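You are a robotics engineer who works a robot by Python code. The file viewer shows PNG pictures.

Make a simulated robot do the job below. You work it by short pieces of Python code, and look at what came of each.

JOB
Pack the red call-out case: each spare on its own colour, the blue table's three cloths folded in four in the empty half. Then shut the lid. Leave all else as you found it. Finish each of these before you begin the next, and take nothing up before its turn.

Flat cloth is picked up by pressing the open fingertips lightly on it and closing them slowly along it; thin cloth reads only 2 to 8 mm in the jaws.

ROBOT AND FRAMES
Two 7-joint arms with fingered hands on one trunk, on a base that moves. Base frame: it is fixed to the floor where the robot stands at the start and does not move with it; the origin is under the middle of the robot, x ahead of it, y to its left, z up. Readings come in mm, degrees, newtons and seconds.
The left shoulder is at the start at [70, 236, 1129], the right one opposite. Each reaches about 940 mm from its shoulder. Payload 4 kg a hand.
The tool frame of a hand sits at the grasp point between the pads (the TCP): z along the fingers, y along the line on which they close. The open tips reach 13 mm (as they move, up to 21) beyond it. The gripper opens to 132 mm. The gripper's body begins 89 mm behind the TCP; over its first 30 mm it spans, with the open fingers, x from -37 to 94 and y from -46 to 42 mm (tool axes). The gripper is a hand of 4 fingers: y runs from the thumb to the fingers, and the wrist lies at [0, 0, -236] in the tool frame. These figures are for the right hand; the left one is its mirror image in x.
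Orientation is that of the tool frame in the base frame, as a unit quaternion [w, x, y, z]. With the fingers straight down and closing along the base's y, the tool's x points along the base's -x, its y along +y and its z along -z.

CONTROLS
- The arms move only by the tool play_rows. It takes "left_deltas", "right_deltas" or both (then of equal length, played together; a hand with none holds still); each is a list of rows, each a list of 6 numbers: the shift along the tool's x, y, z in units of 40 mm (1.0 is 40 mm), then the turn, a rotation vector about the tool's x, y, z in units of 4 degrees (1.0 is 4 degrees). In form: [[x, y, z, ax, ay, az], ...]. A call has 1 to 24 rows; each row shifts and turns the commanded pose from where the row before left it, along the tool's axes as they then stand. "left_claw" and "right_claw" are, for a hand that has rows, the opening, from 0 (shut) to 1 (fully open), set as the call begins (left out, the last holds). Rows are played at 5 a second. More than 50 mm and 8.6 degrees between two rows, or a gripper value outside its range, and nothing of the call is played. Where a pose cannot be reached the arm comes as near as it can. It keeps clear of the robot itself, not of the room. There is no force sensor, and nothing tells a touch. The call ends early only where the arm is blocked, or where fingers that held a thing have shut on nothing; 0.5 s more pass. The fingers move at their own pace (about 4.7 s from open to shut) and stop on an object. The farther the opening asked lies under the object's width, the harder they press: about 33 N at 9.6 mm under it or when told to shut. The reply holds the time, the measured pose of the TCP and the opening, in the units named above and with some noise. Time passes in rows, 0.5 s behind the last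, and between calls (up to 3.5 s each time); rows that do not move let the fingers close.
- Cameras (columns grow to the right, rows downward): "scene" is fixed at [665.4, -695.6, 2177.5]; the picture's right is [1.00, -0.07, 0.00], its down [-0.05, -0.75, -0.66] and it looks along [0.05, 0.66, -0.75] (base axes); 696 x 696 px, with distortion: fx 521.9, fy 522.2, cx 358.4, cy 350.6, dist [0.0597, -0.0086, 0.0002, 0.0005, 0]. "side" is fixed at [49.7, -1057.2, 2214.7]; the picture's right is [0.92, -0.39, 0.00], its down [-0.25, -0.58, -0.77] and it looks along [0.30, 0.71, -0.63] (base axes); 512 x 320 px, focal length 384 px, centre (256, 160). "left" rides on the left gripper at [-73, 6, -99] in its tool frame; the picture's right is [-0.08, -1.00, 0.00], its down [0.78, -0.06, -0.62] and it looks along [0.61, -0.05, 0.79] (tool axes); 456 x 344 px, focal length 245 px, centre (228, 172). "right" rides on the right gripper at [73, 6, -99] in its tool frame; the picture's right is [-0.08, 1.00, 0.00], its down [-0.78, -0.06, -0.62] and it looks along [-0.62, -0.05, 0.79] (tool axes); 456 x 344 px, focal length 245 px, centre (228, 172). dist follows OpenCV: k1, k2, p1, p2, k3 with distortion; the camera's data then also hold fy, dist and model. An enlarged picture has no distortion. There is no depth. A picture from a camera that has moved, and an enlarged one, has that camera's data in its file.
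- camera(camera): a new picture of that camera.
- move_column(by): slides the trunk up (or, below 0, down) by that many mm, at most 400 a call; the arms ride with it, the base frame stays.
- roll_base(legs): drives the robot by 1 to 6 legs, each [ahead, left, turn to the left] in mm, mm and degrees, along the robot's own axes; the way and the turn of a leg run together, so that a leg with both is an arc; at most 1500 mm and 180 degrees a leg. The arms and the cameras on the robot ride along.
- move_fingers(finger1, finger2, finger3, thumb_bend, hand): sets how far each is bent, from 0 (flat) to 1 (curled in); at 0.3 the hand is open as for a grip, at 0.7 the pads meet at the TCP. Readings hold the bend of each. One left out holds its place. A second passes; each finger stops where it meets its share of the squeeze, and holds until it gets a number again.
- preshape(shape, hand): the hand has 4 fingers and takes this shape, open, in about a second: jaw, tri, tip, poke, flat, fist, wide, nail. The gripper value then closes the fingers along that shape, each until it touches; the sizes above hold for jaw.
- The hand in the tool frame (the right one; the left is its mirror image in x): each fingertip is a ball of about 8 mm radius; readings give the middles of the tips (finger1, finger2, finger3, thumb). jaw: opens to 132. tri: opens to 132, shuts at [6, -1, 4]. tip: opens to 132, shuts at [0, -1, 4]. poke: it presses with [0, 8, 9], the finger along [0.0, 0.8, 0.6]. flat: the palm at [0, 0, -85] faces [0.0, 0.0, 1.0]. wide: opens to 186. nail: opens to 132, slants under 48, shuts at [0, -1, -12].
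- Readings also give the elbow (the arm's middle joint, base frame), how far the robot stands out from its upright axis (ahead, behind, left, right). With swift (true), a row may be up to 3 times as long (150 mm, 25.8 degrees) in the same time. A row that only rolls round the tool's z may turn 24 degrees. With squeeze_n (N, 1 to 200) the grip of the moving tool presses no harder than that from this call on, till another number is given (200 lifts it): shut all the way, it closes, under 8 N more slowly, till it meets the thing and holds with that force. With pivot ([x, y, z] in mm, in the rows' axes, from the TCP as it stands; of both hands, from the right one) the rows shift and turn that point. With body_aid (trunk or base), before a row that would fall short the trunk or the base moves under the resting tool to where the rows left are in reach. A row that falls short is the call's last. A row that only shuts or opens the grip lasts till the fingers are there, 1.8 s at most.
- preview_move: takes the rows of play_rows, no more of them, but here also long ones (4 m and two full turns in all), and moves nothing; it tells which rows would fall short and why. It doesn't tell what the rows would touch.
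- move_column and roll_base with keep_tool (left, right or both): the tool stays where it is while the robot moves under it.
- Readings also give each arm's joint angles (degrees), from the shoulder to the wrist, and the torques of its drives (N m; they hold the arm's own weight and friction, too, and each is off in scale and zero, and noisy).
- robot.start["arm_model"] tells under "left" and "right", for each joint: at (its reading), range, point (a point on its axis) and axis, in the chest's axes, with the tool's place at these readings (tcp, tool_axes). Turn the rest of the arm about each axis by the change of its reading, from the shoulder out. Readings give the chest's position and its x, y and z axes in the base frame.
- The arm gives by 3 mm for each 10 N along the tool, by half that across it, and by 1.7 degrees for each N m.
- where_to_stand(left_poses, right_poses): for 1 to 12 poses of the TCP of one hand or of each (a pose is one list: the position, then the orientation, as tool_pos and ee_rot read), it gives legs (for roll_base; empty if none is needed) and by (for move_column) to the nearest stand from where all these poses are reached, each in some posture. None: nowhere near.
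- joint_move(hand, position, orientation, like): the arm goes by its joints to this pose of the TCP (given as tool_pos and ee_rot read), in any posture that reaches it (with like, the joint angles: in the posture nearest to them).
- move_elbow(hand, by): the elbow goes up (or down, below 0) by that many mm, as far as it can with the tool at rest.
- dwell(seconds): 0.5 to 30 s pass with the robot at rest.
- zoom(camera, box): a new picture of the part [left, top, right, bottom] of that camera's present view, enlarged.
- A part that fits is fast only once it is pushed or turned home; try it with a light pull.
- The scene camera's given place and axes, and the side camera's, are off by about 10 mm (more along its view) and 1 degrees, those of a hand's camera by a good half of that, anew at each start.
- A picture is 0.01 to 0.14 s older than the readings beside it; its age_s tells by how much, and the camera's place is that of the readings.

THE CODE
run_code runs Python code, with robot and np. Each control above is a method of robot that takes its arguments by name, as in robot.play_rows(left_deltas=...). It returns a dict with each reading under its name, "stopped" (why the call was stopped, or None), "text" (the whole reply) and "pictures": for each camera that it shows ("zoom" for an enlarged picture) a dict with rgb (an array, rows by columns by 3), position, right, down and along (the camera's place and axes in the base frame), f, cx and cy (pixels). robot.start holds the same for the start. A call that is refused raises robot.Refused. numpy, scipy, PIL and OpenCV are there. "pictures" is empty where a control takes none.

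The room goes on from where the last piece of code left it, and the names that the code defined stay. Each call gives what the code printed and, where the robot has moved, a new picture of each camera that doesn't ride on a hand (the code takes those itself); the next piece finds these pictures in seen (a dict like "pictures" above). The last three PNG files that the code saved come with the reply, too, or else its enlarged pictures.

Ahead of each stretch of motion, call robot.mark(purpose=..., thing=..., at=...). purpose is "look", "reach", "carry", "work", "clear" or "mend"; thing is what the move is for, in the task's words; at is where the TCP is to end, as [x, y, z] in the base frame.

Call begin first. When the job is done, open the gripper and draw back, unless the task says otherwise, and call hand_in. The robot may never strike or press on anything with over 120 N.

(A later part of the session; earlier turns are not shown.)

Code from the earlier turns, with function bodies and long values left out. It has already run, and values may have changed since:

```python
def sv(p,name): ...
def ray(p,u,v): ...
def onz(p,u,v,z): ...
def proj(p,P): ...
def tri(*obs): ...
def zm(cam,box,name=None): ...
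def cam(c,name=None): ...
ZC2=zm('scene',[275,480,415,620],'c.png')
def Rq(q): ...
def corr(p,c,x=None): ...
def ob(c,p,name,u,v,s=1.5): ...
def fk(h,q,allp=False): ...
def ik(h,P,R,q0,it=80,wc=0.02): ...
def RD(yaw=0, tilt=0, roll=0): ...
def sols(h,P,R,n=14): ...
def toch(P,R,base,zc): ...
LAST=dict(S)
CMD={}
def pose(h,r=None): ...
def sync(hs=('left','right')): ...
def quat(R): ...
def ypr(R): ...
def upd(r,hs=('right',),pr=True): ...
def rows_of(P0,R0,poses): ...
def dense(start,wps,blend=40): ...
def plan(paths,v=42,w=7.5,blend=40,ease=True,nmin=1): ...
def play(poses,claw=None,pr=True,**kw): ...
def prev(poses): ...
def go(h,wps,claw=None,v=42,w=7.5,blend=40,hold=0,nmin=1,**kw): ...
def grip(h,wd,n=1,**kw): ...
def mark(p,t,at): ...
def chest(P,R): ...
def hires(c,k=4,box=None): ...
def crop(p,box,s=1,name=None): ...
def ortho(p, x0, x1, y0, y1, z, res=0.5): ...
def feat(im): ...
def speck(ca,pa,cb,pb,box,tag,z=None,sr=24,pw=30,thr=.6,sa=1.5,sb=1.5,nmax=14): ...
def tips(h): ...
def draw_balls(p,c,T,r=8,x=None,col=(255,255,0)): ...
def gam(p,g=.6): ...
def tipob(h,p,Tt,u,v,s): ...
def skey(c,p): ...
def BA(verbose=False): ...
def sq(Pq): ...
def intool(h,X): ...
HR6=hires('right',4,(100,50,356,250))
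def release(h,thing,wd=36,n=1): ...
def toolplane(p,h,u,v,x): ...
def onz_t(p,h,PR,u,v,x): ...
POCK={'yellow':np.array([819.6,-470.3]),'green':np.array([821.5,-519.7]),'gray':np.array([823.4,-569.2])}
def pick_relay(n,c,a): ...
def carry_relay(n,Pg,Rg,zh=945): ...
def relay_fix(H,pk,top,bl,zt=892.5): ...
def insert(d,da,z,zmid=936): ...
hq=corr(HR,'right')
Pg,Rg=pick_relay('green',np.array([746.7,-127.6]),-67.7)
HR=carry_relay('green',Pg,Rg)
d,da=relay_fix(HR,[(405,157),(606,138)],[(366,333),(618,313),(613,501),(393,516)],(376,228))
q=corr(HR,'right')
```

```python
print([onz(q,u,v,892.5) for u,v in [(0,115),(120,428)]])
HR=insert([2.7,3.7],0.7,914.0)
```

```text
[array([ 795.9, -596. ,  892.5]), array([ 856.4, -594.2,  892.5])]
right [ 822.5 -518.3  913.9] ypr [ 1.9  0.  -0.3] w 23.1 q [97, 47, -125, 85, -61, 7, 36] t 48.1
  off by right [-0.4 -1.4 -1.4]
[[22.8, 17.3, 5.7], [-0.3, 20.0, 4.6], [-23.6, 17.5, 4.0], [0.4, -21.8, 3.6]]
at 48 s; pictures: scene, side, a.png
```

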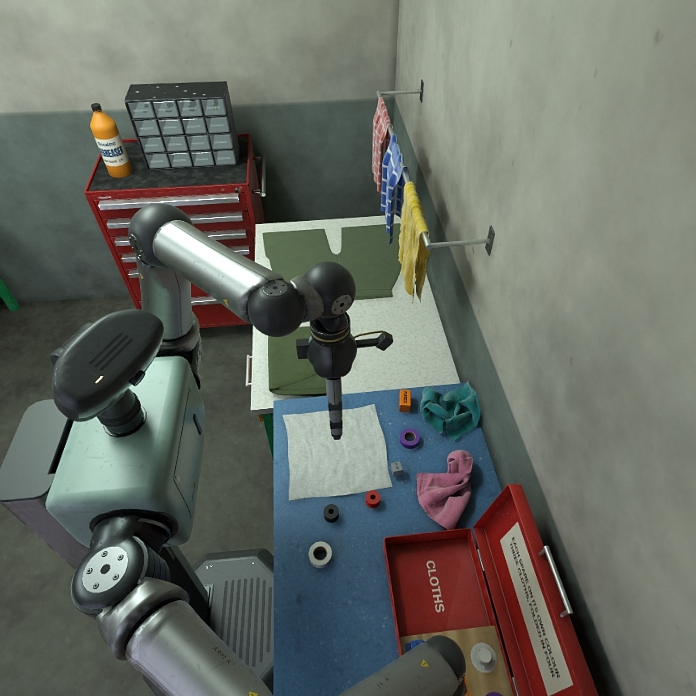

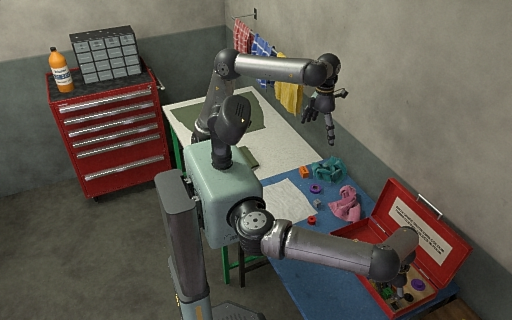

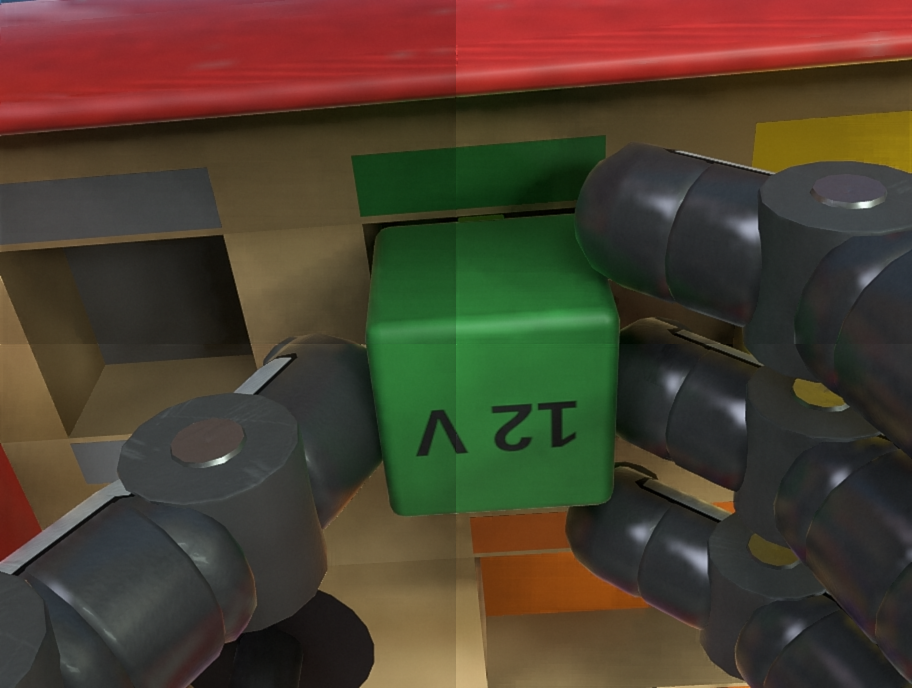

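```python
release('right','green spare',32)
sync(['right']);P,R=CMD['right']
c2=corr(ZC2,'scene')
c=onz(c2,225,367,872.5)+[-1,-2,0]
mark('reach','white spare',[c[0],c[1],870])
p=plan({'right':[([P[0],P[1],968],R),([c[0]+30,c[1]-45,960],RD(2)),([c[0],c[1],915],RD(2))]},blend=30);t=prev(p);print(t)
assert t.startswith('every')
play(p,{'right':80})
HR=hires('right',4,(114,30,342,202));sv(HR,'a.png')
ZL1=zm('scene',[440,470,666,696],'b.png');ZL2=zm('side',[320,170,490,320],'c.png')
```

```text
right [ 822.7 -517.9  914.1] ypr [ 1.9  0.  -0.3] w 31.2 q [97, 47, -125, 84, -61, 7, 36] t 49.5
every row is in reach
right fingertips at the last pose, as now bent (base frame): [[589.0, -171.0, 908.0], [612.0, -169.0, 908.0], [635.0, -170.0, 909.0], [614.0, -218.0, 909.0]]
right [ 612.5 -191.7  913.1] ypr [ 2.2 -0.1  0.2] w 79.2 q [89, 14, -114, 119, -69, -12, 101] t 52.9
  off by right [-0.9  0.2 -1.9]
at 53 s; pictures: scene, side, a.png, b.png, c.png
```

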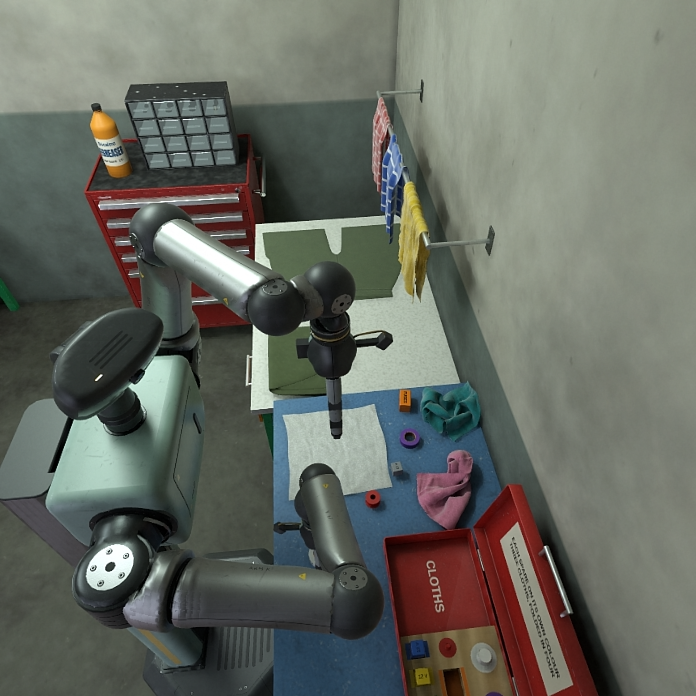

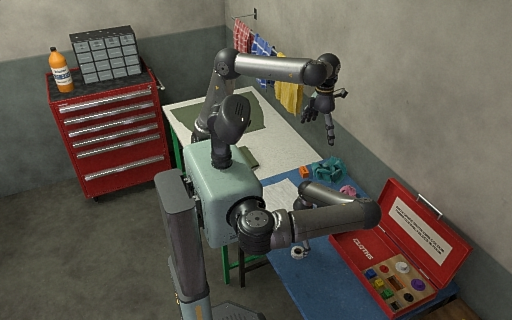

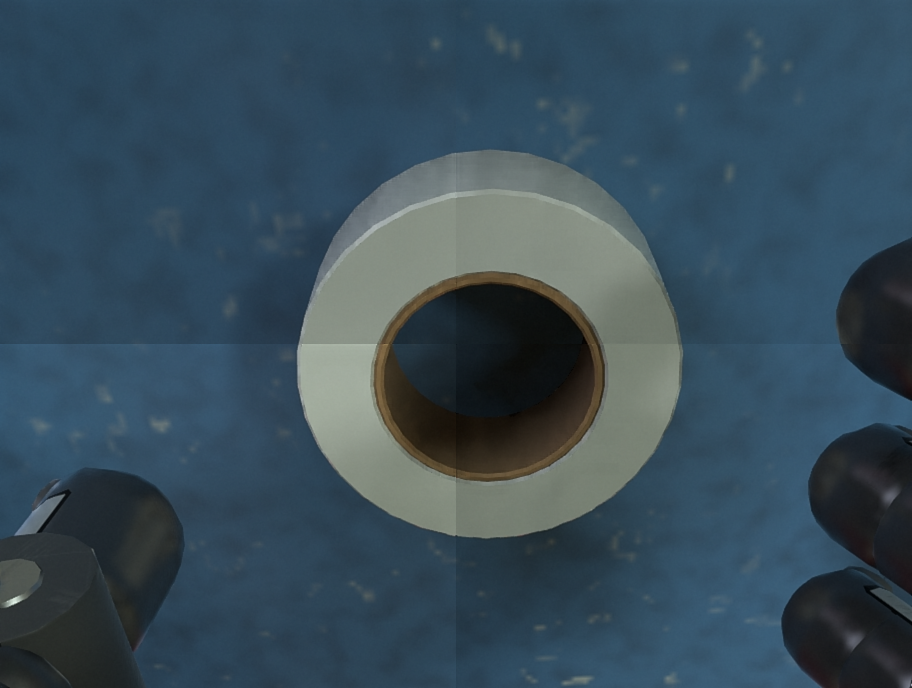

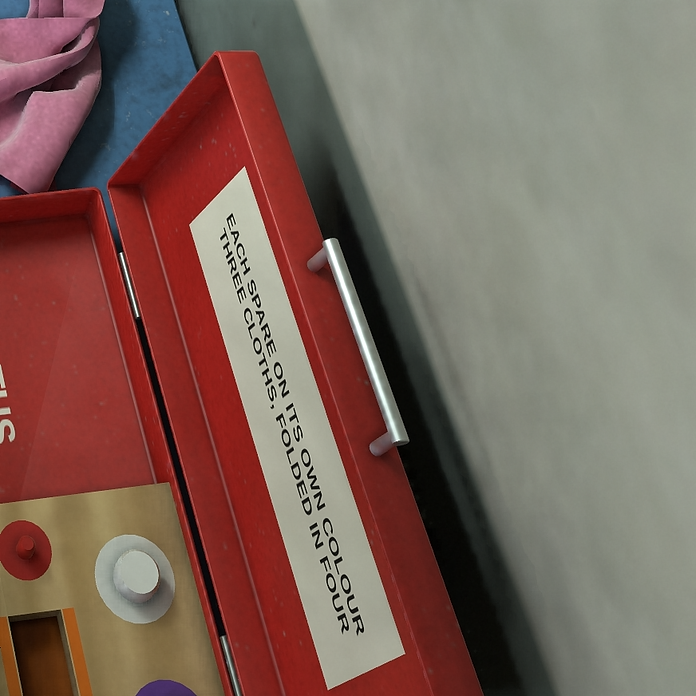

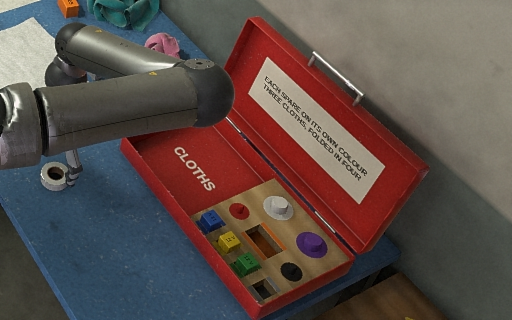

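```python
l1=corr(ZL1,'scene');l2=corr(ZL2,'side')
for n,a,b in [('lid rim top N',(217,52),(247,17)),('lid outer top N',(257,52),(262,17)),('handle N',(331,240),(314,53)),('handle S',(401,443),(363,94)),('label1',(245,167),(267,56)),('label2',(189,225),(249,90)),('label3',(405,654),(386,166)),('label4',(328,689),(359,204))]:
    print(n,tri((l1,*a),(l2,*b)))
def circ(p,pts,z):
    X=np.array([onz(p,u,v,z)[:2] for u,v in pts]);A=np.c_[2*X,np.ones(len(X))];s=np.linalg.lstsq(A,(X**2).sum(1),rcond=None)[0];r=np.sqrt(s[2]+s[:2]@s[:2])
    return s[:2],round(2*r,1),round(float(np.std(np.linalg.norm(X-s[:2],axis=1))),2)
q=corr(HR,'right')
for z in (870,872.5,875): print(z,circ(q,[(298,372),(490,538),(682,360),(490,189),(350,488),(630,482)],z),circ(q,[(384,378),(488,283),(595,372),(490,473)],z))
print(onz(q,490,150,853.5),onz(q,490,189,872.5))
speck('right',HR,'scene',ZC2,(540,700,-270,-110),'sE',sa=2.5,nmax=8);
```

```text
lid rim top N (array([1036.2, -171.4, 1129.1]), [2.1, 2.1])
lid outer top N (array([1067.4, -174.9, 1124.1]), [1.9, 1.9])
handle N (array([1065.4, -317.7, 1151.7]), [0.1, 0.1])
handle S (array([1063.7, -439. , 1161.8]), [1.1, 1.1])
label1 (array([1053.7, -230.3, 1068.4]), [0.9, 0.9])
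label2 (array([1029.2, -234.8,  984.8]), [1.3, 1.3])
label3 (array([1063.3, -528.6, 1070.4]), [0.7, 0.7])
label4 (array([1045. , -527. ,  968.6]), [0.3, 0.3])
870 (array([ 614.6, -191.7]), np.float64(61.0), 0.14) (array([ 614.4, -191.6]), np.float64(33.5), 0.02)
872.5 (array([ 613.2, -191.7]), np.float64(59.9), 0.14) (array([ 613.1, -191.6]), np.float64(32.9), 0.02)
875 (array([ 611.9, -191.7]), np.float64(58.8), 0.14) (array([ 611.8, -191.6]), np.float64(32.4), 0.02)
[ 583.3 -190.6  853.5] [ 583.2 -190.8  872.5]
sE 1 [2.2 3.9 0. ] [0. 0. 0.]
at 53 s; pictures: none, as the robot has not moved
```

```python
sync(['right'])
Rg=RD(2);Pg=np.array([613.0,-191.3,869.5])
mark('reach','white spare',Pg);go('right',[(Pg,Rg)],v=18);grip('right',42,n=3,squeeze_n=15);print(LAST['right_fingertips'])
assert LAST['right_width']>44
T=np.array([956.5,-443.3])
mark('carry','white spare',[*T,909])
p=plan({'right':[([Pg[0],Pg[1],972],Rg),([T[0]-4,T[1],972],Rg),([T[0],T[1],965],Rg)]},blend=45);t=prev(p);print(t)
assert t.startswith('every')
play(p);print(LAST['right_fingertips'])
HR=hires('right',4,(114,30,342,288));sv(HR,'a.png')
```

```text
right [ 613.4 -191.2  871.9] ypr [ 2.2  0.2 -0.2] w 79.0 q [86, 13, -118, 115, -65, -16, 97] t 54.1
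  off by right [0.4 0.1 2.4]
right [ 613.5 -190.8  871.5] ypr [ 2.2  0.2 -0.2] w 47.5 q [85, 13, -118, 115, -65, -16, 98] t 55.9
  off by right [0.5 0.5 2. ]
[[23.2, 29.1, 3.9], [0.4, 34.9, 5.3], [-23.1, 25.6, 3.8], [-0.2, -33.3, 2.9]]
every row is in reach
right fingertips at the last pose, as now bent (base frame): [[932.0, -416.0, 962.0], [955.0, -409.0, 962.0], [978.0, -417.0, 963.0], [957.0, -477.0, 964.0]]
right [ 956.4 -444.4  966. ] ypr [1.8 0.5 0.1] w 47.3 q [95, 19, -127, 46, -66, 27, 30] t 59.7
[[22.9, 29.2, 5.1], [0.4, 34.9, 5.3], [-22.4, 25.1, 4.3], [-0.2, -33.3, 2.9]]
at 60 s; pictures: scene, side, a.png
```

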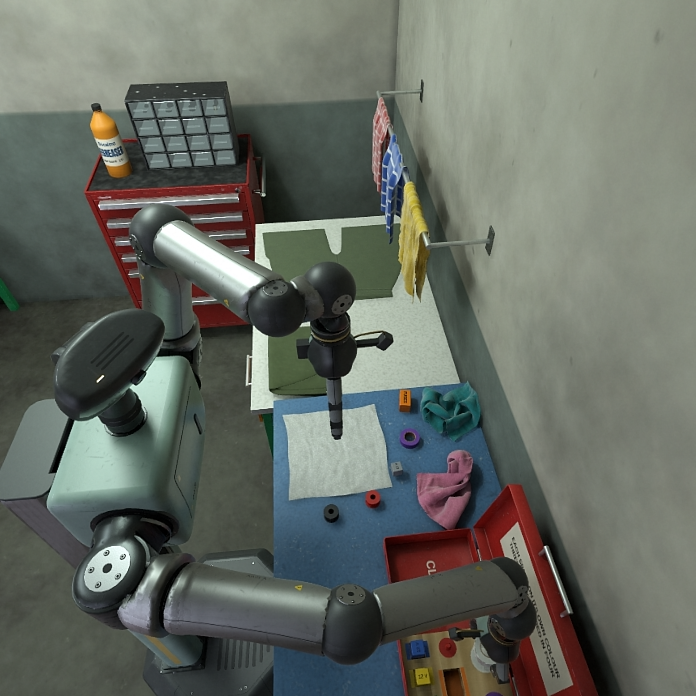

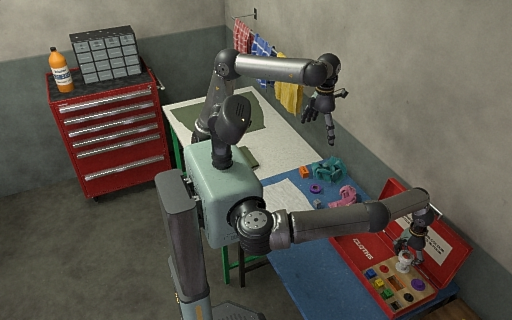

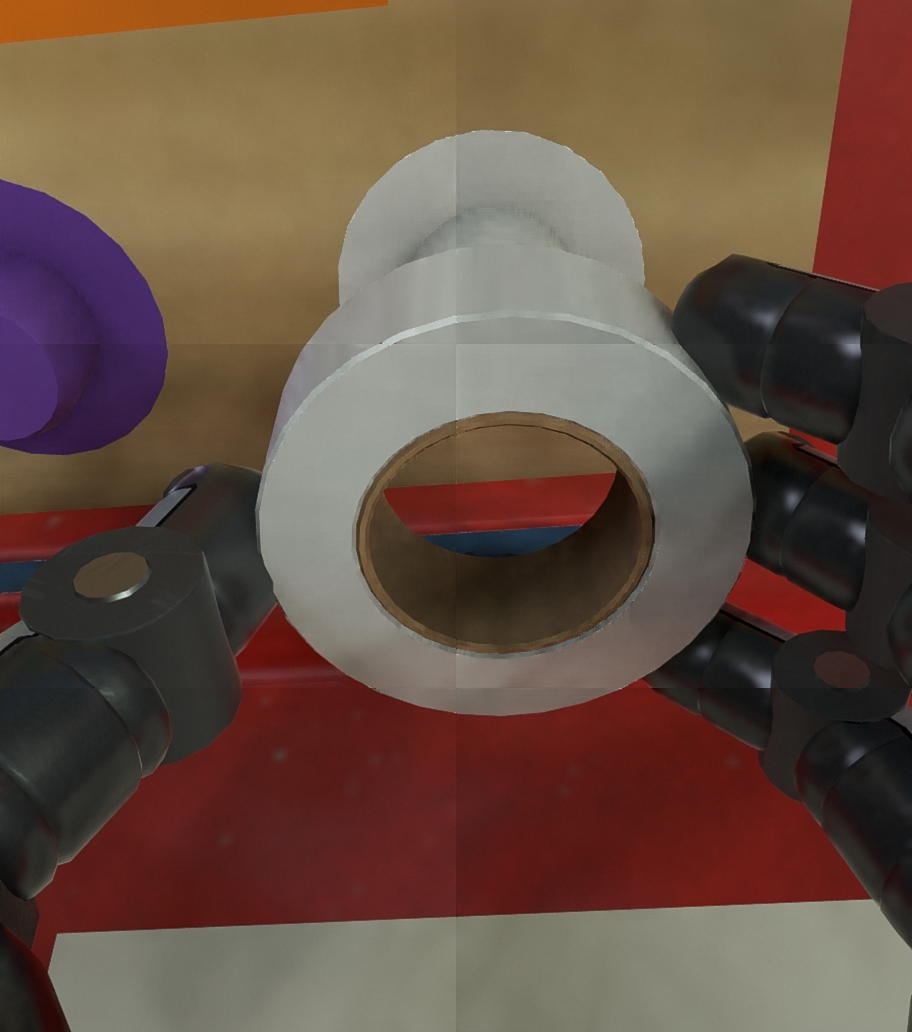

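```python
print('ref white disc',circ(corr(HR6,'right'),[(349,885),(470,827),(591,892),(400,934),(537,945),(380,845),(560,848)],892.5))
print('ref red disc',circ(corr(HR6,'right'),[(462,675),(567,607),(672,675),(535,740),(606,740),(495,626),(640,625)],892.5))
def circD(p,pts,D,z0):
    c0,d0,_=circ(p,pts,z0);h=p['position'][2]-z0;z=p['position'][2]-h*D/d0
    return circ(p,pts,z),round(z,1)
q=corr(HR,'right')
print('disc',circ(q,[(339,275),(490,130),(644,270),(378,180),(600,170)],892.5))
print('ring',circD(q,[(259,520),(500,716),(753,490),(505,310),(330,652),(680,643)],59.9,967),circ(q,[(369,535),(505,425),(642,520),(505,643)],967))
print(onz(q,505,310,967),onz(q,503,244,948))
```

```text
ref white disc (array([ 958.4, -443.3]), np.float64(55.2), 0.64)
ref red disc (array([ 884.5, -419.9]), np.float64(38.2), 0.22)
disc (array([ 956.1, -443.4]), np.float64(55.2), 0.06)
ring ((array([ 956.5, -443.1]), np.float64(59.9), 0.61), np.float64(967.6)) (array([ 957.1, -442.9]), np.float64(33.6), 0.0)
[ 926.6 -442.3  967. ] [ 926.8 -442.1  948. ]
at 60 s; pictures: none, as the robot has not moved
```

```python
def lower(d,z,zmid,v1=20):
    P,R=CMD['right'];dz=pose('right')[0][2]-P[2]
    p1=plan({'right':[([P[0]+d[0],P[1]+d[1],zmid-dz],R)]},v=v1,ease=False)['right']
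    n=int(np.ceil((zmid-z)/8))
    p2=[(np.array([P[0]+d[0],P[1]+d[1],zz-dz]),R) for zz in np.linspace(zmid,z,n+1)[1:]]
    play({'right':p1+p2}); print(LAST['right_fingertips'])
    H=hires('right',4,(114,60,342,232));sv(H,'a.png');return H
HR=lower([-0.5,-0.4],911,936)
```

```text
right [ 957.  -444.1  911.2] ypr [1.8 0.5 0. ] w 47.3 q [89, 17, -128, 40, -61, 27, 29] t 61.3
[[22.9, 29.2, 5.1], [0.4, 34.9, 5.3], [-22.4, 25.1, 4.3], [-0.2, -33.3, 2.9]]
at 61 s; pictures: scene, side, a.png
```

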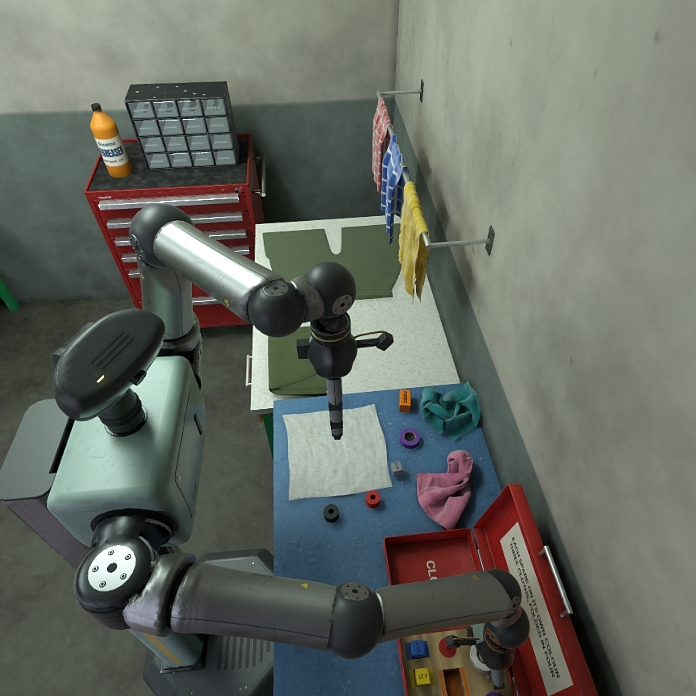

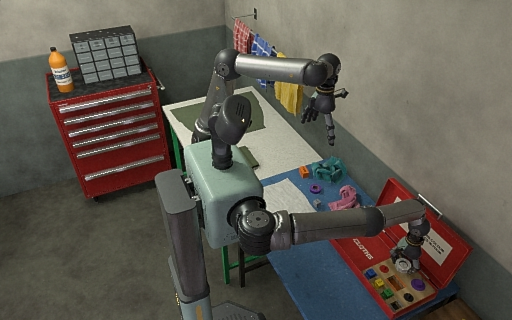

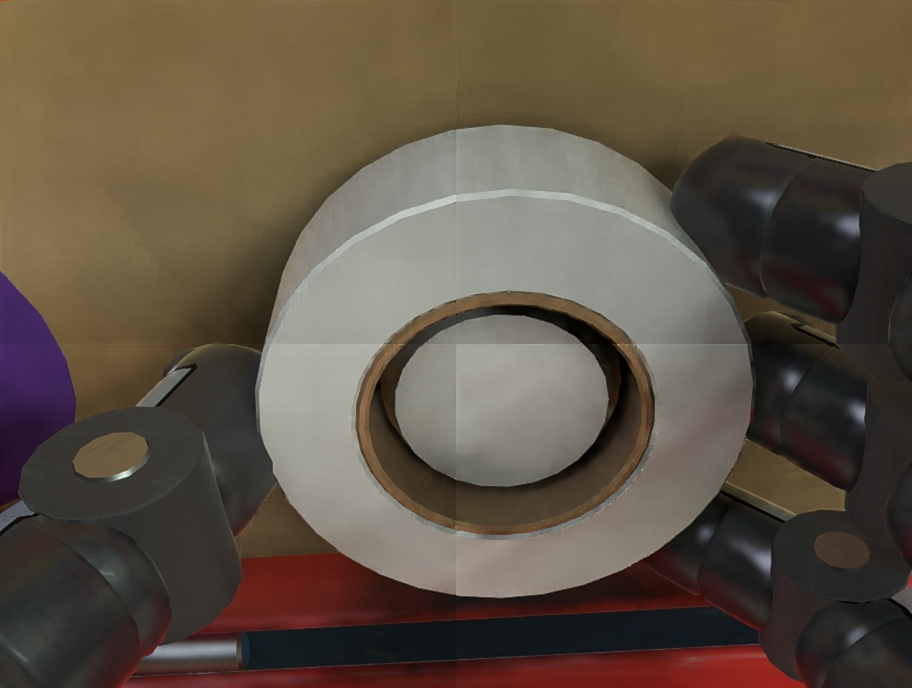

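```python
release('right','white spare',64)
P,R=CMD['right']
c=onz(c2,278.5,161.5,881)+[-1,-2.5,0];print(c)
mark('reach','black spare',[c[0],c[1],880])
p=plan({'right':[([P[0]-3,P[1],968],R),([c[0]+30,c[1]-35,960],RD(25)),([c[0],c[1],925],RD(25))]},blend=30);t=prev(p);print(t)
assert t.startswith('every')
play(p,{'right':60})
HR=hires('right',4,(114,30,342,202));sv(HR,'a.png')
```

```text
right [ 956.  -444.6  911.5] ypr [1.8 0.5 0.1] w 64.2 q [89, 17, -128, 40, -61, 27, 29] t 62.6
[645.  -90.2 881. ]
every row is in reach
right fingertips at the last pose, as now bent (base frame): [[607.0, -64.0, 920.0], [628.0, -53.0, 920.0], [649.0, -44.0, 920.0], [663.0, -129.0, 922.0]]
right [645.2 -90.2 925.6] ypr [24.7  0.3  0.3] w 60.3 q [92, -2, -112, 103, -68, -3, 79] t 66.5
at 67 s; pictures: scene, side, a.png
```

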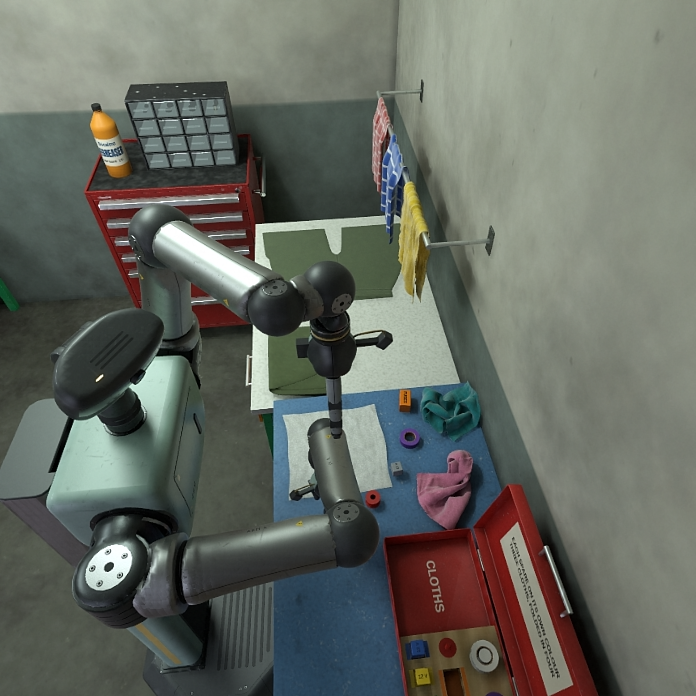

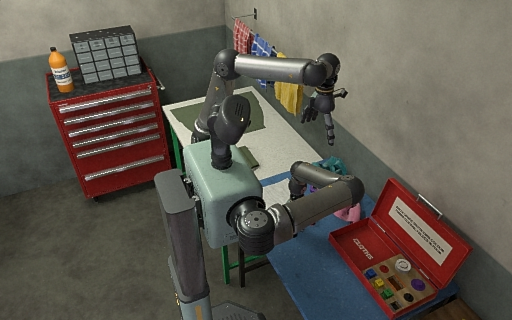

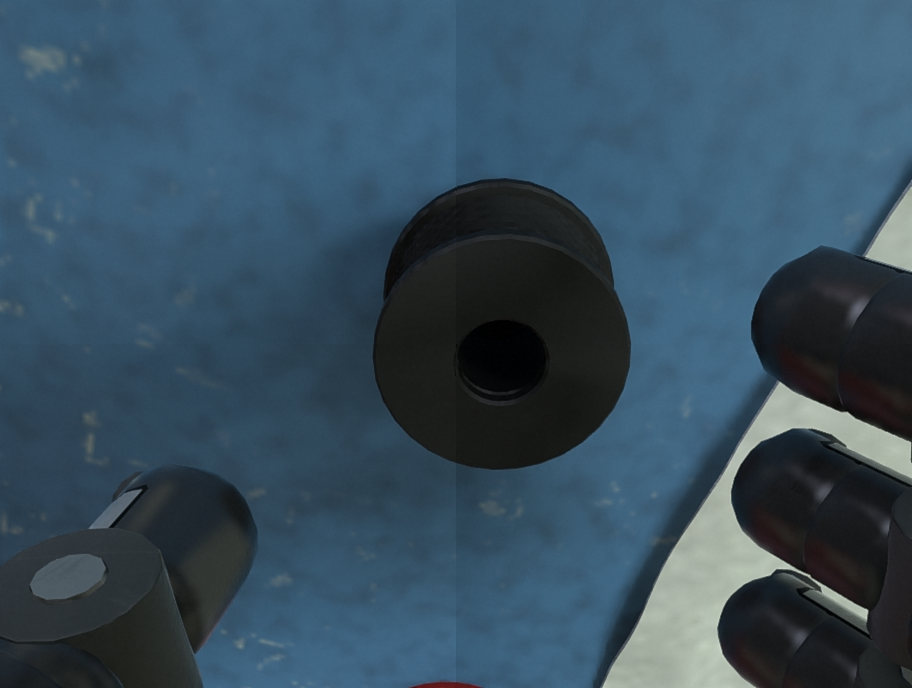

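```python
q=corr(HR,'right')
for z in (876,879,882): print(z,circ(q,[(374,355),(500,469),(630,345),(503,237),(410,437),(595,432)],z),circ(q,[(455,362),(502,320),(549,360),(502,406)],z))
print('bottom',circ(q,[(384,295),(415,217),(503,178),(585,215),(613,278)],853.5),onz(q,503,178,853.5),[onz(q,503,237,z) for z in (876,879,882)])
print(tri((q,502,361),(corr(ZC2,'scene'),278.5,161.5)))
```

```text
876 (array([645.9, -87.5]), np.float64(41.9), 0.11) (array([646.2, -87.4]), np.float64(15.5), 0.02)
879 (array([644.5, -88.2]), np.float64(41.0), 0.1) (array([644.8, -88. ]), np.float64(15.2), 0.02)
882 (array([643.2, -88.8]), np.float64(40.2), 0.1) (array([643.4, -88.6]), np.float64(14.9), 0.02)
bottom (array([644.3, -88.2]), np.float64(41.3), 0.11) [624.7 -95.2 853.5] [array([626.5, -95. , 876. ]), array([625.5, -95.5, 879. ]), array([624.5, -96. , 882. ])]
(array([645.5, -87. , 877.5]), [1.0, 1.0])
at 67 s; pictures: none, as the robot has not moved
```

```python
def pick_round(n,c,z,yaw,wd,sq_=15):
    Rg=RD(yaw);P,R=pose('right');off=P-CMD['right'][0]
    Pg=np.array([c[0],c[1],z])-off
    mark('reach',n+' spare',Pg);go('right',[(Pg,Rg)],v=18);grip('right',wd,n=3,squeeze_n=sq_);print(LAST['right_fingertips'])
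    return Pg,Rg
Pg,Rg=pick_round('black',[644.3,-88.0],876.5,25,24)
assert LAST['right_width']>24.5
T=np.array([889.5,-560]);Rt=RD(38)
mark('carry','black spare',[*T,916])
p=plan({'right':[([Pg[0],Pg[1],978],Rg),([T[0]-2,T[1]+6,978],Rt),([T[0],T[1],972],Rt)]},blend=45);t=prev(p);print(t)
assert t.startswith('every')
play(p);print(LAST['right_fingertips'])
HR=hires('right',4,(114,30,342,288));sv(gam(HR,.7),'a.png')
```

```text
right [644.4 -88.  876. ] ypr [25.2  0.2  0.3] w 60.3 q [87, -3, -116, 98, -65, -7, 75] t 67.7
right [644.1 -88.  876.4] ypr [25.2  0.2  0.2] w 30.1 q [87, -3, -116, 98, -65, -7, 75] t 69.3
[[23.7, 19.5, 2.9], [0.1, 27.6, 6.1], [-22.4, 15.8, 4.0], [0.0, -23.2, 3.4]]
every row is in reach
right fingertips at the last pose, as now bent (base frame): [[859.0, -560.0, 970.0], [872.0, -538.0, 967.0], [898.0, -535.0, 970.0], [903.0, -579.0, 970.0]]
right [ 889.2 -561.6  973.2] ypr [37.7  0.2  0.4] w 29.9 q [100, 41, -125, 66, -66, 18, -11] t 73.1
  off by right [-0.3 -1.6  1.2]
[[23.7, 19.5, 2.9], [0.1, 27.6, 6.1], [-22.4, 15.8, 4.0], [0.0, -23.2, 3.4]]
at 73 s; pictures: scene, side, a.png
```

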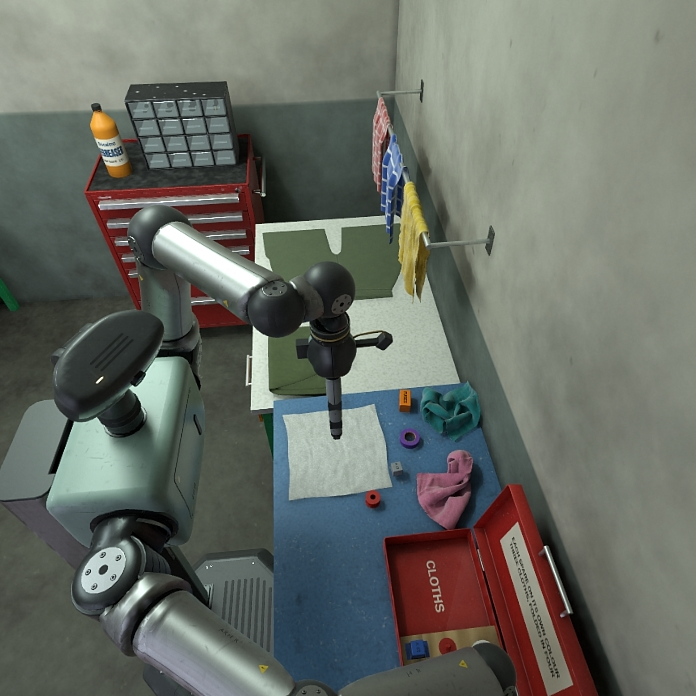

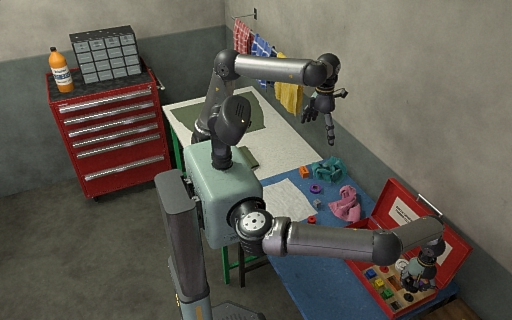

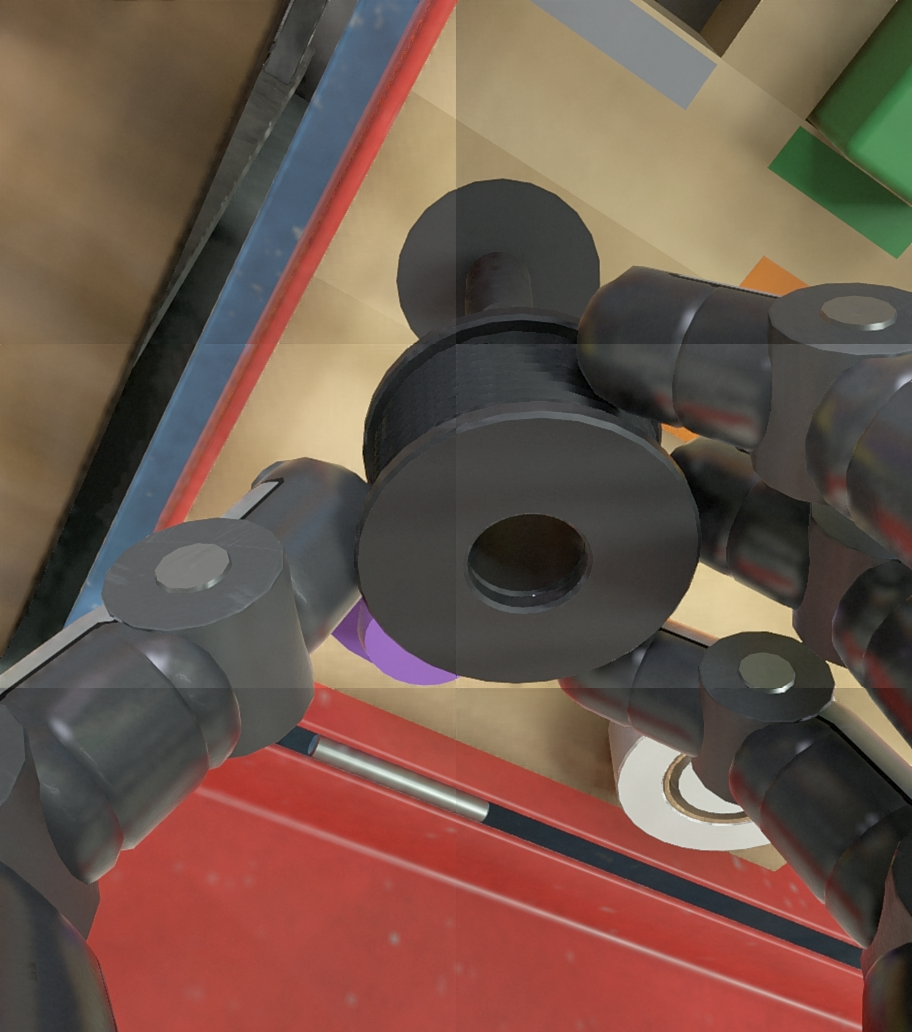

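```python
q=corr(HR,'right')
print('disc',circ(q,[(397,277),(503,179),(599,272),(427,207),(572,202),(418,338)],892.5),circD(q,[(397,277),(503,179),(599,272),(427,207),(572,202),(418,338)],38.2,892.5))
(ct,_,_),zt_=circD(q,[(358,560),(520,683),(700,540),(530,416),(405,645),(650,637)],41.0,976);print(ct,zt_,circ(q,[(468,564),(530,514),(591,562),(530,612)],zt_))
print('bottom',circ(q,[(363,450),(378,388),(420,338),(505,309),(570,315),(661,435)],zt_-25.5))
```

```text
disc (array([ 888.5, -559.1]), np.float64(38.3), 0.26) ((array([ 888.3, -559.2]), np.float64(38.2), 0.26), np.float64(893.0))
[ 887.7 -557.2] 977.1 (array([ 887.8, -556.7]), np.float64(15.1), 0.08)
bottom (array([ 887.9, -558.4]), np.float64(41.9), 0.16)
at 73 s; pictures: none, as the robot has not moved
```

```python
HR=lower([0.6,-1.3],915.5,942);sv(gam(HR,.7),'a.png')
```

```text
right [ 890.5 -562.   915.5] ypr [38.2  0.2  0.3] w 29.9 q [93, 39, -125, 61, -61, 17, -12] t 74.7
[[22.7, 18.4, 3.2], [0.1, 27.6, 6.1], [-22.4, 15.8, 4.0], [0.0, -23.2, 3.4]]
at 75 s; pictures: scene, side, a.png
```

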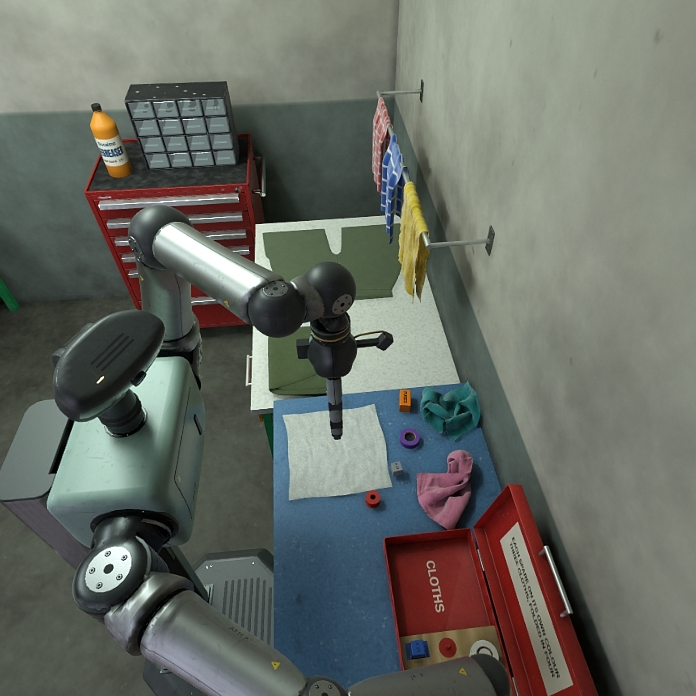

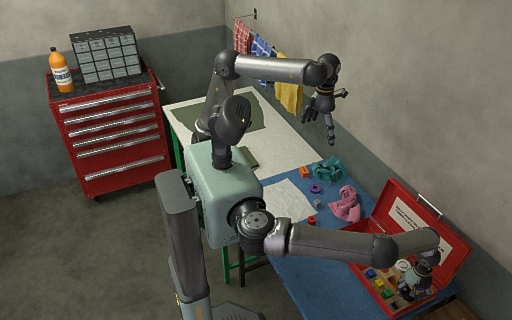

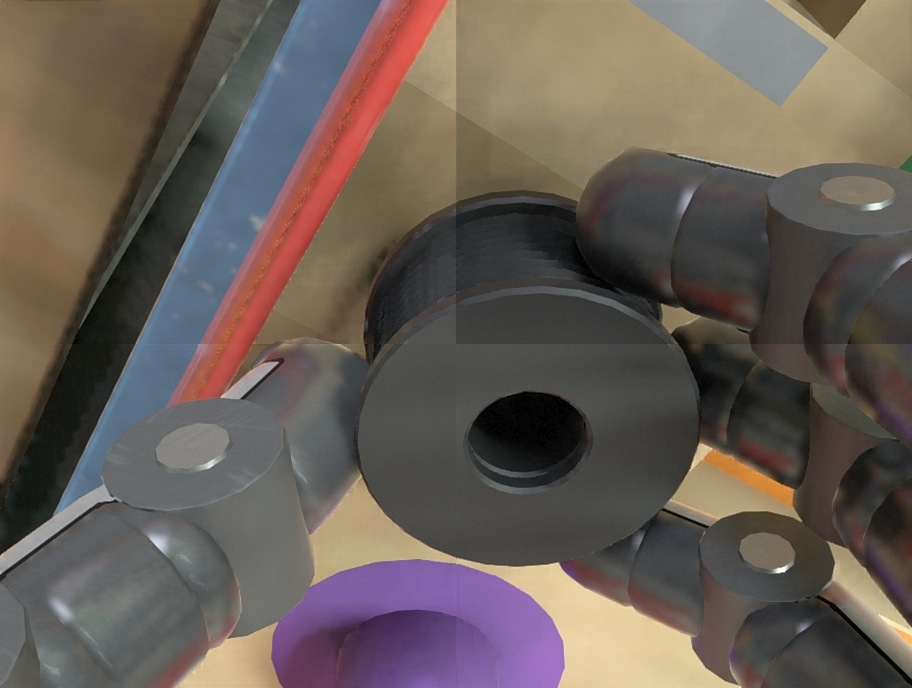

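```python
def release_up(h,thing,wd,shift=0,wait=3,up=30):
    P,R=CMD[h]; mark('clear',thing,P+[0,0,up]); P1=P+R[:,1]*shift
    play({h:[(P+(P1-P)*min(1,(i+1)/2),R) for i in range(wait)]+[(P1+[0,0,up*f],R) for f in (.2,.6,1)]},{h:wd})
release_up('right','black spare',45,2.3,wait=4)
P,R=CMD['right']
c=onz(c2,486,91.5,879.5)+[-1.5,-2,0];print(c)
mark('reach','red spare',[c[0],c[1],876])
p=plan({'right':[([P[0]-5,P[1]+10,968],R),([c[0]+10,c[1]-45,960],RD(10)),([c[0],c[1],925],RD(10))]},blend=30);t=prev(p);print(t)
assert t.startswith('every')
play(p,{'right':58})
HR=hires('right',4,(114,30,342,202));sv(HR,'a.png')
zm('side',[360,240,440,320],'b.png');
```

```text
right [ 888.1 -560.7  945.4] ypr [38.2  0.2  0.3] w 46.2 q [97, 40, -124, 64, -64, 17, -12] t 76.6
[756.6 -58.3 879.5]
every row is in reach
right fingertips at the last pose, as now bent (base frame): [[729.0, -33.0, 921.0], [751.0, -28.0, 921.0], [774.0, -25.0, 921.0], [762.0, -91.0, 922.0]]
right [756.  -58.5 926.4] ypr [ 9.9  0.2 -0.1] w 57.4 q [91, -7, -112, 75, -68, 6, 74] t 79.9
at 80 s; pictures: scene, side, a.png, b.png
```

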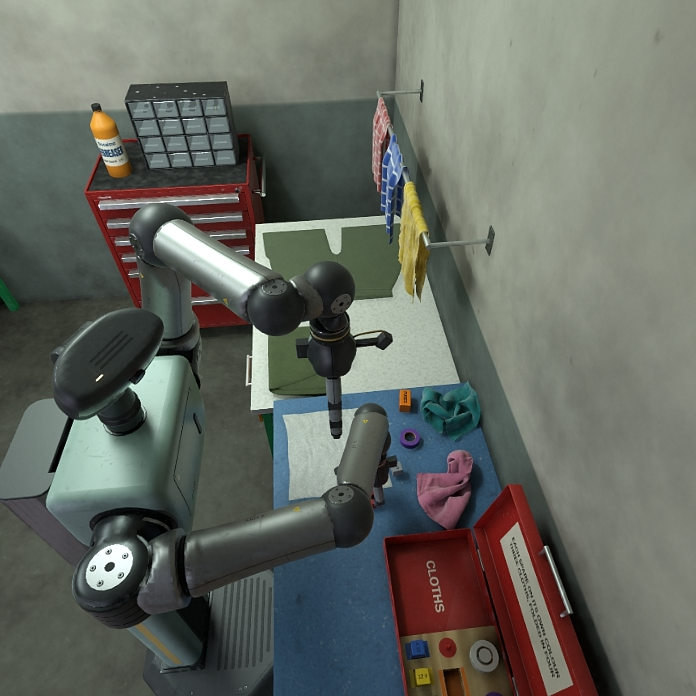

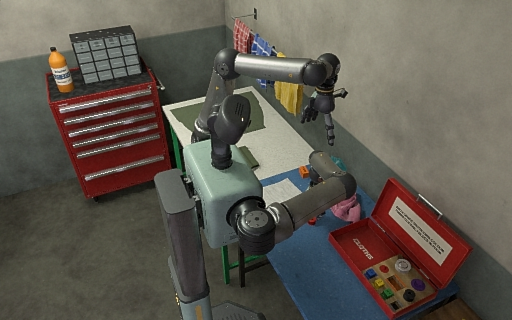

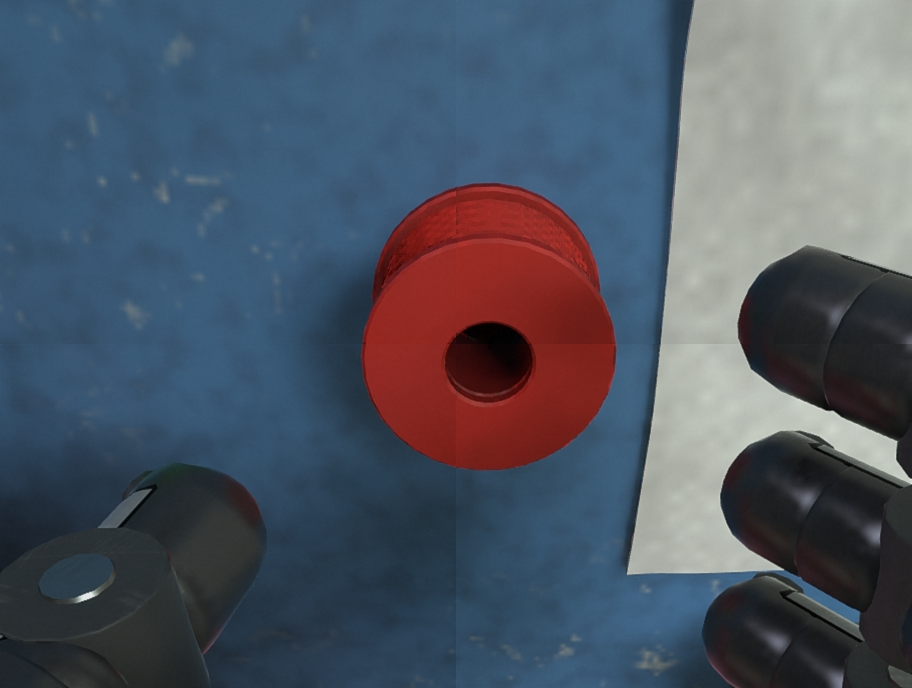

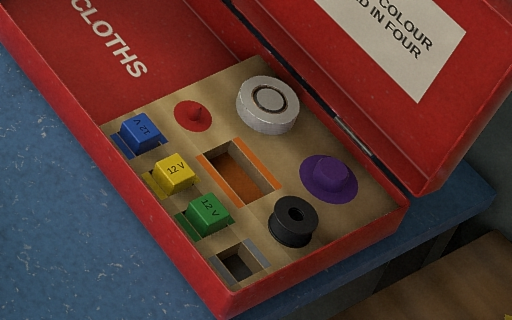

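```python
q=corr(HR,'right')
(c,_,_),z_=circD(q,[(362,357),(487,470),(616,348),(490,239),(398,437),(580,435)],41.0,879);print(c,z_)
Pg,Rg=pick_round('red',c,z_-2.5,10,24)
assert LAST['right_width']>24.5
T=np.array([884,-421.5]);Rt=RD(4)
mark('carry','red spare',[*T,916])
p=plan({'right':[([Pg[0],Pg[1],978],Rg),([T[0]-2,T[1]+6,978],Rt),([T[0],T[1],972],Rt)]},blend=45);t=prev(p);print(t)
assert t.startswith('every')
play(p);print(LAST['right_fingertips'])
HR=hires('right',4,(114,30,342,202));sv(HR,'a.png')
```

```text
[756.7 -57.8] 879.0
right [757.3 -57.1 876.1] ypr [10.   0.2 -0.1] w 57.4 q [85, -9, -116, 70, -65, 4, 71] t 81.1
right [757.3 -57.  876.6] ypr [10.   0.4 -0.1] w 30.4 q [85, -9, -116, 70, -65, 4, 71] t 82.6
[[22.9, 18.8, 4.5], [-0.1, 27.6, 6.6], [-23.1, 16.0, 2.4], [-0.2, -23.1, 3.2]]
every row is in reach
right fingertips at the last pose, as now bent (base frame): [[859.0, -405.0, 969.0], [882.0, -394.0, 967.0], [905.0, -404.0, 971.0], [885.0, -445.0, 970.0]]
right [ 883.8 -422.4  973.1] ypr [4.2 0.2 0. ] w 28.4 q [102, 31, -124, 76, -64, 16, 42] t 86.0
[[23.2, 20.0, 4.9], [0.2, 27.4, 5.3], [-22.7, 16.2, 4.0], [-0.6, -23.6, 3.6]]
at 86 s; pictures: scene, side, a.png
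```

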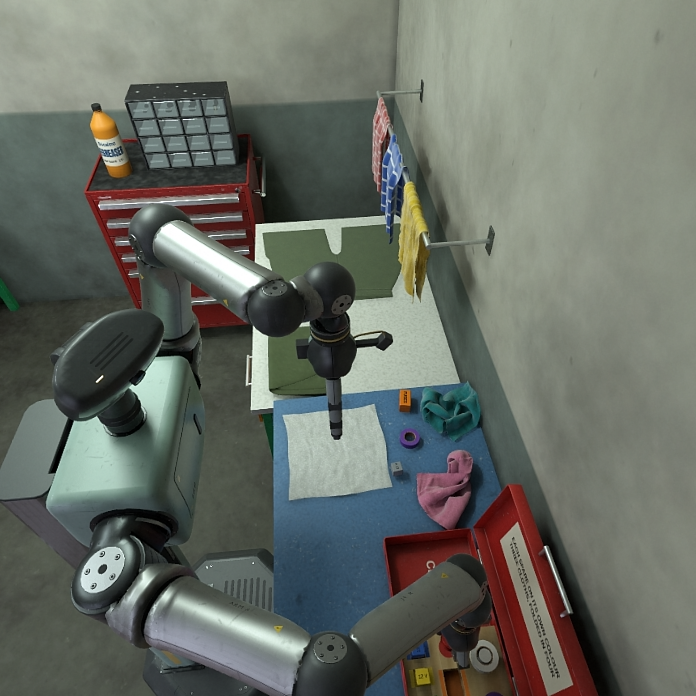

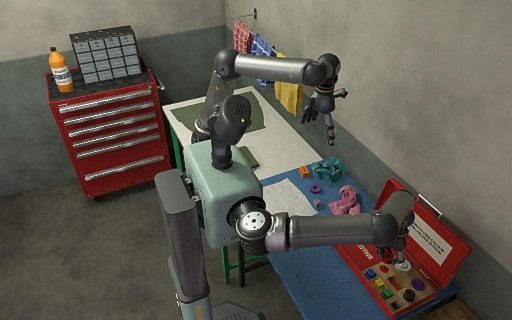

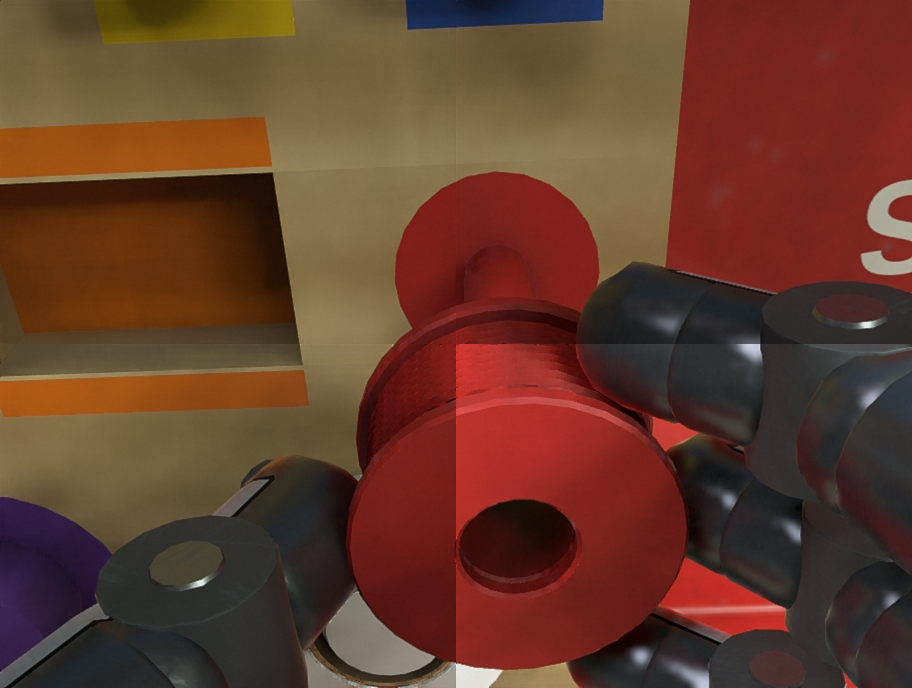

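```python
q=corr(HR,'right')
(cd,_,_),zd=circD(q,[(395,272),(497,171),(599,266),(425,200),(570,197),(410,327)],38.2,892.5);print(cd,zd)
(ct,_,_),zt_=circD(q,[(350,545),(515,669),(689,525),(518,398),(400,631),(635,625)],41.0,976);print(ct,zt_,circ(q,[(459,549),(520,499),(581,545),(520,597)],zt_))
cb,db,_=circ(q,[(357,435),(372,378),(415,327),(505,297),(570,305),(653,425)],zt_-25.5);print(cb,db)
d=cd-(0.4*ct+0.6*cb);print(d)
print('orange pocket',[onz(q,u,v,892.5) for u,v in [(273,173),(302,365),(0,184),(0,376)]])
assert np.linalg.norm(d)<5
HR=lower(d,pose('right')[0][2]-(zt_-919.3),942)
```

```text
[ 882.7 -420.3] 894.3
[ 883.9 -419.5] 975.3 (array([ 884.3, -419.2]), np.float64(15.0), 0.06)
[ 883.6 -420.2] 41.8
[-1.1 -0.3]
orange pocket [array([ 864.4, -459.9,  892.5]), array([ 901.5, -458.7,  892.5]), array([ 866. , -508.8,  892.5]), array([ 903.8, -520.1,  892.5])]
right [ 883.6 -422.1  917.7] ypr [ 4.2  0.3 -0.1] w 28.4 q [95, 30, -124, 73, -60, 13, 41] t 87.7
[[23.2, 20.0, 4.9], [0.2, 27.4, 5.3], [-22.7, 16.2, 4.0], [-0.6, -23.6, 3.6]]
at 88 s; pictures: scene, side, a.png
```

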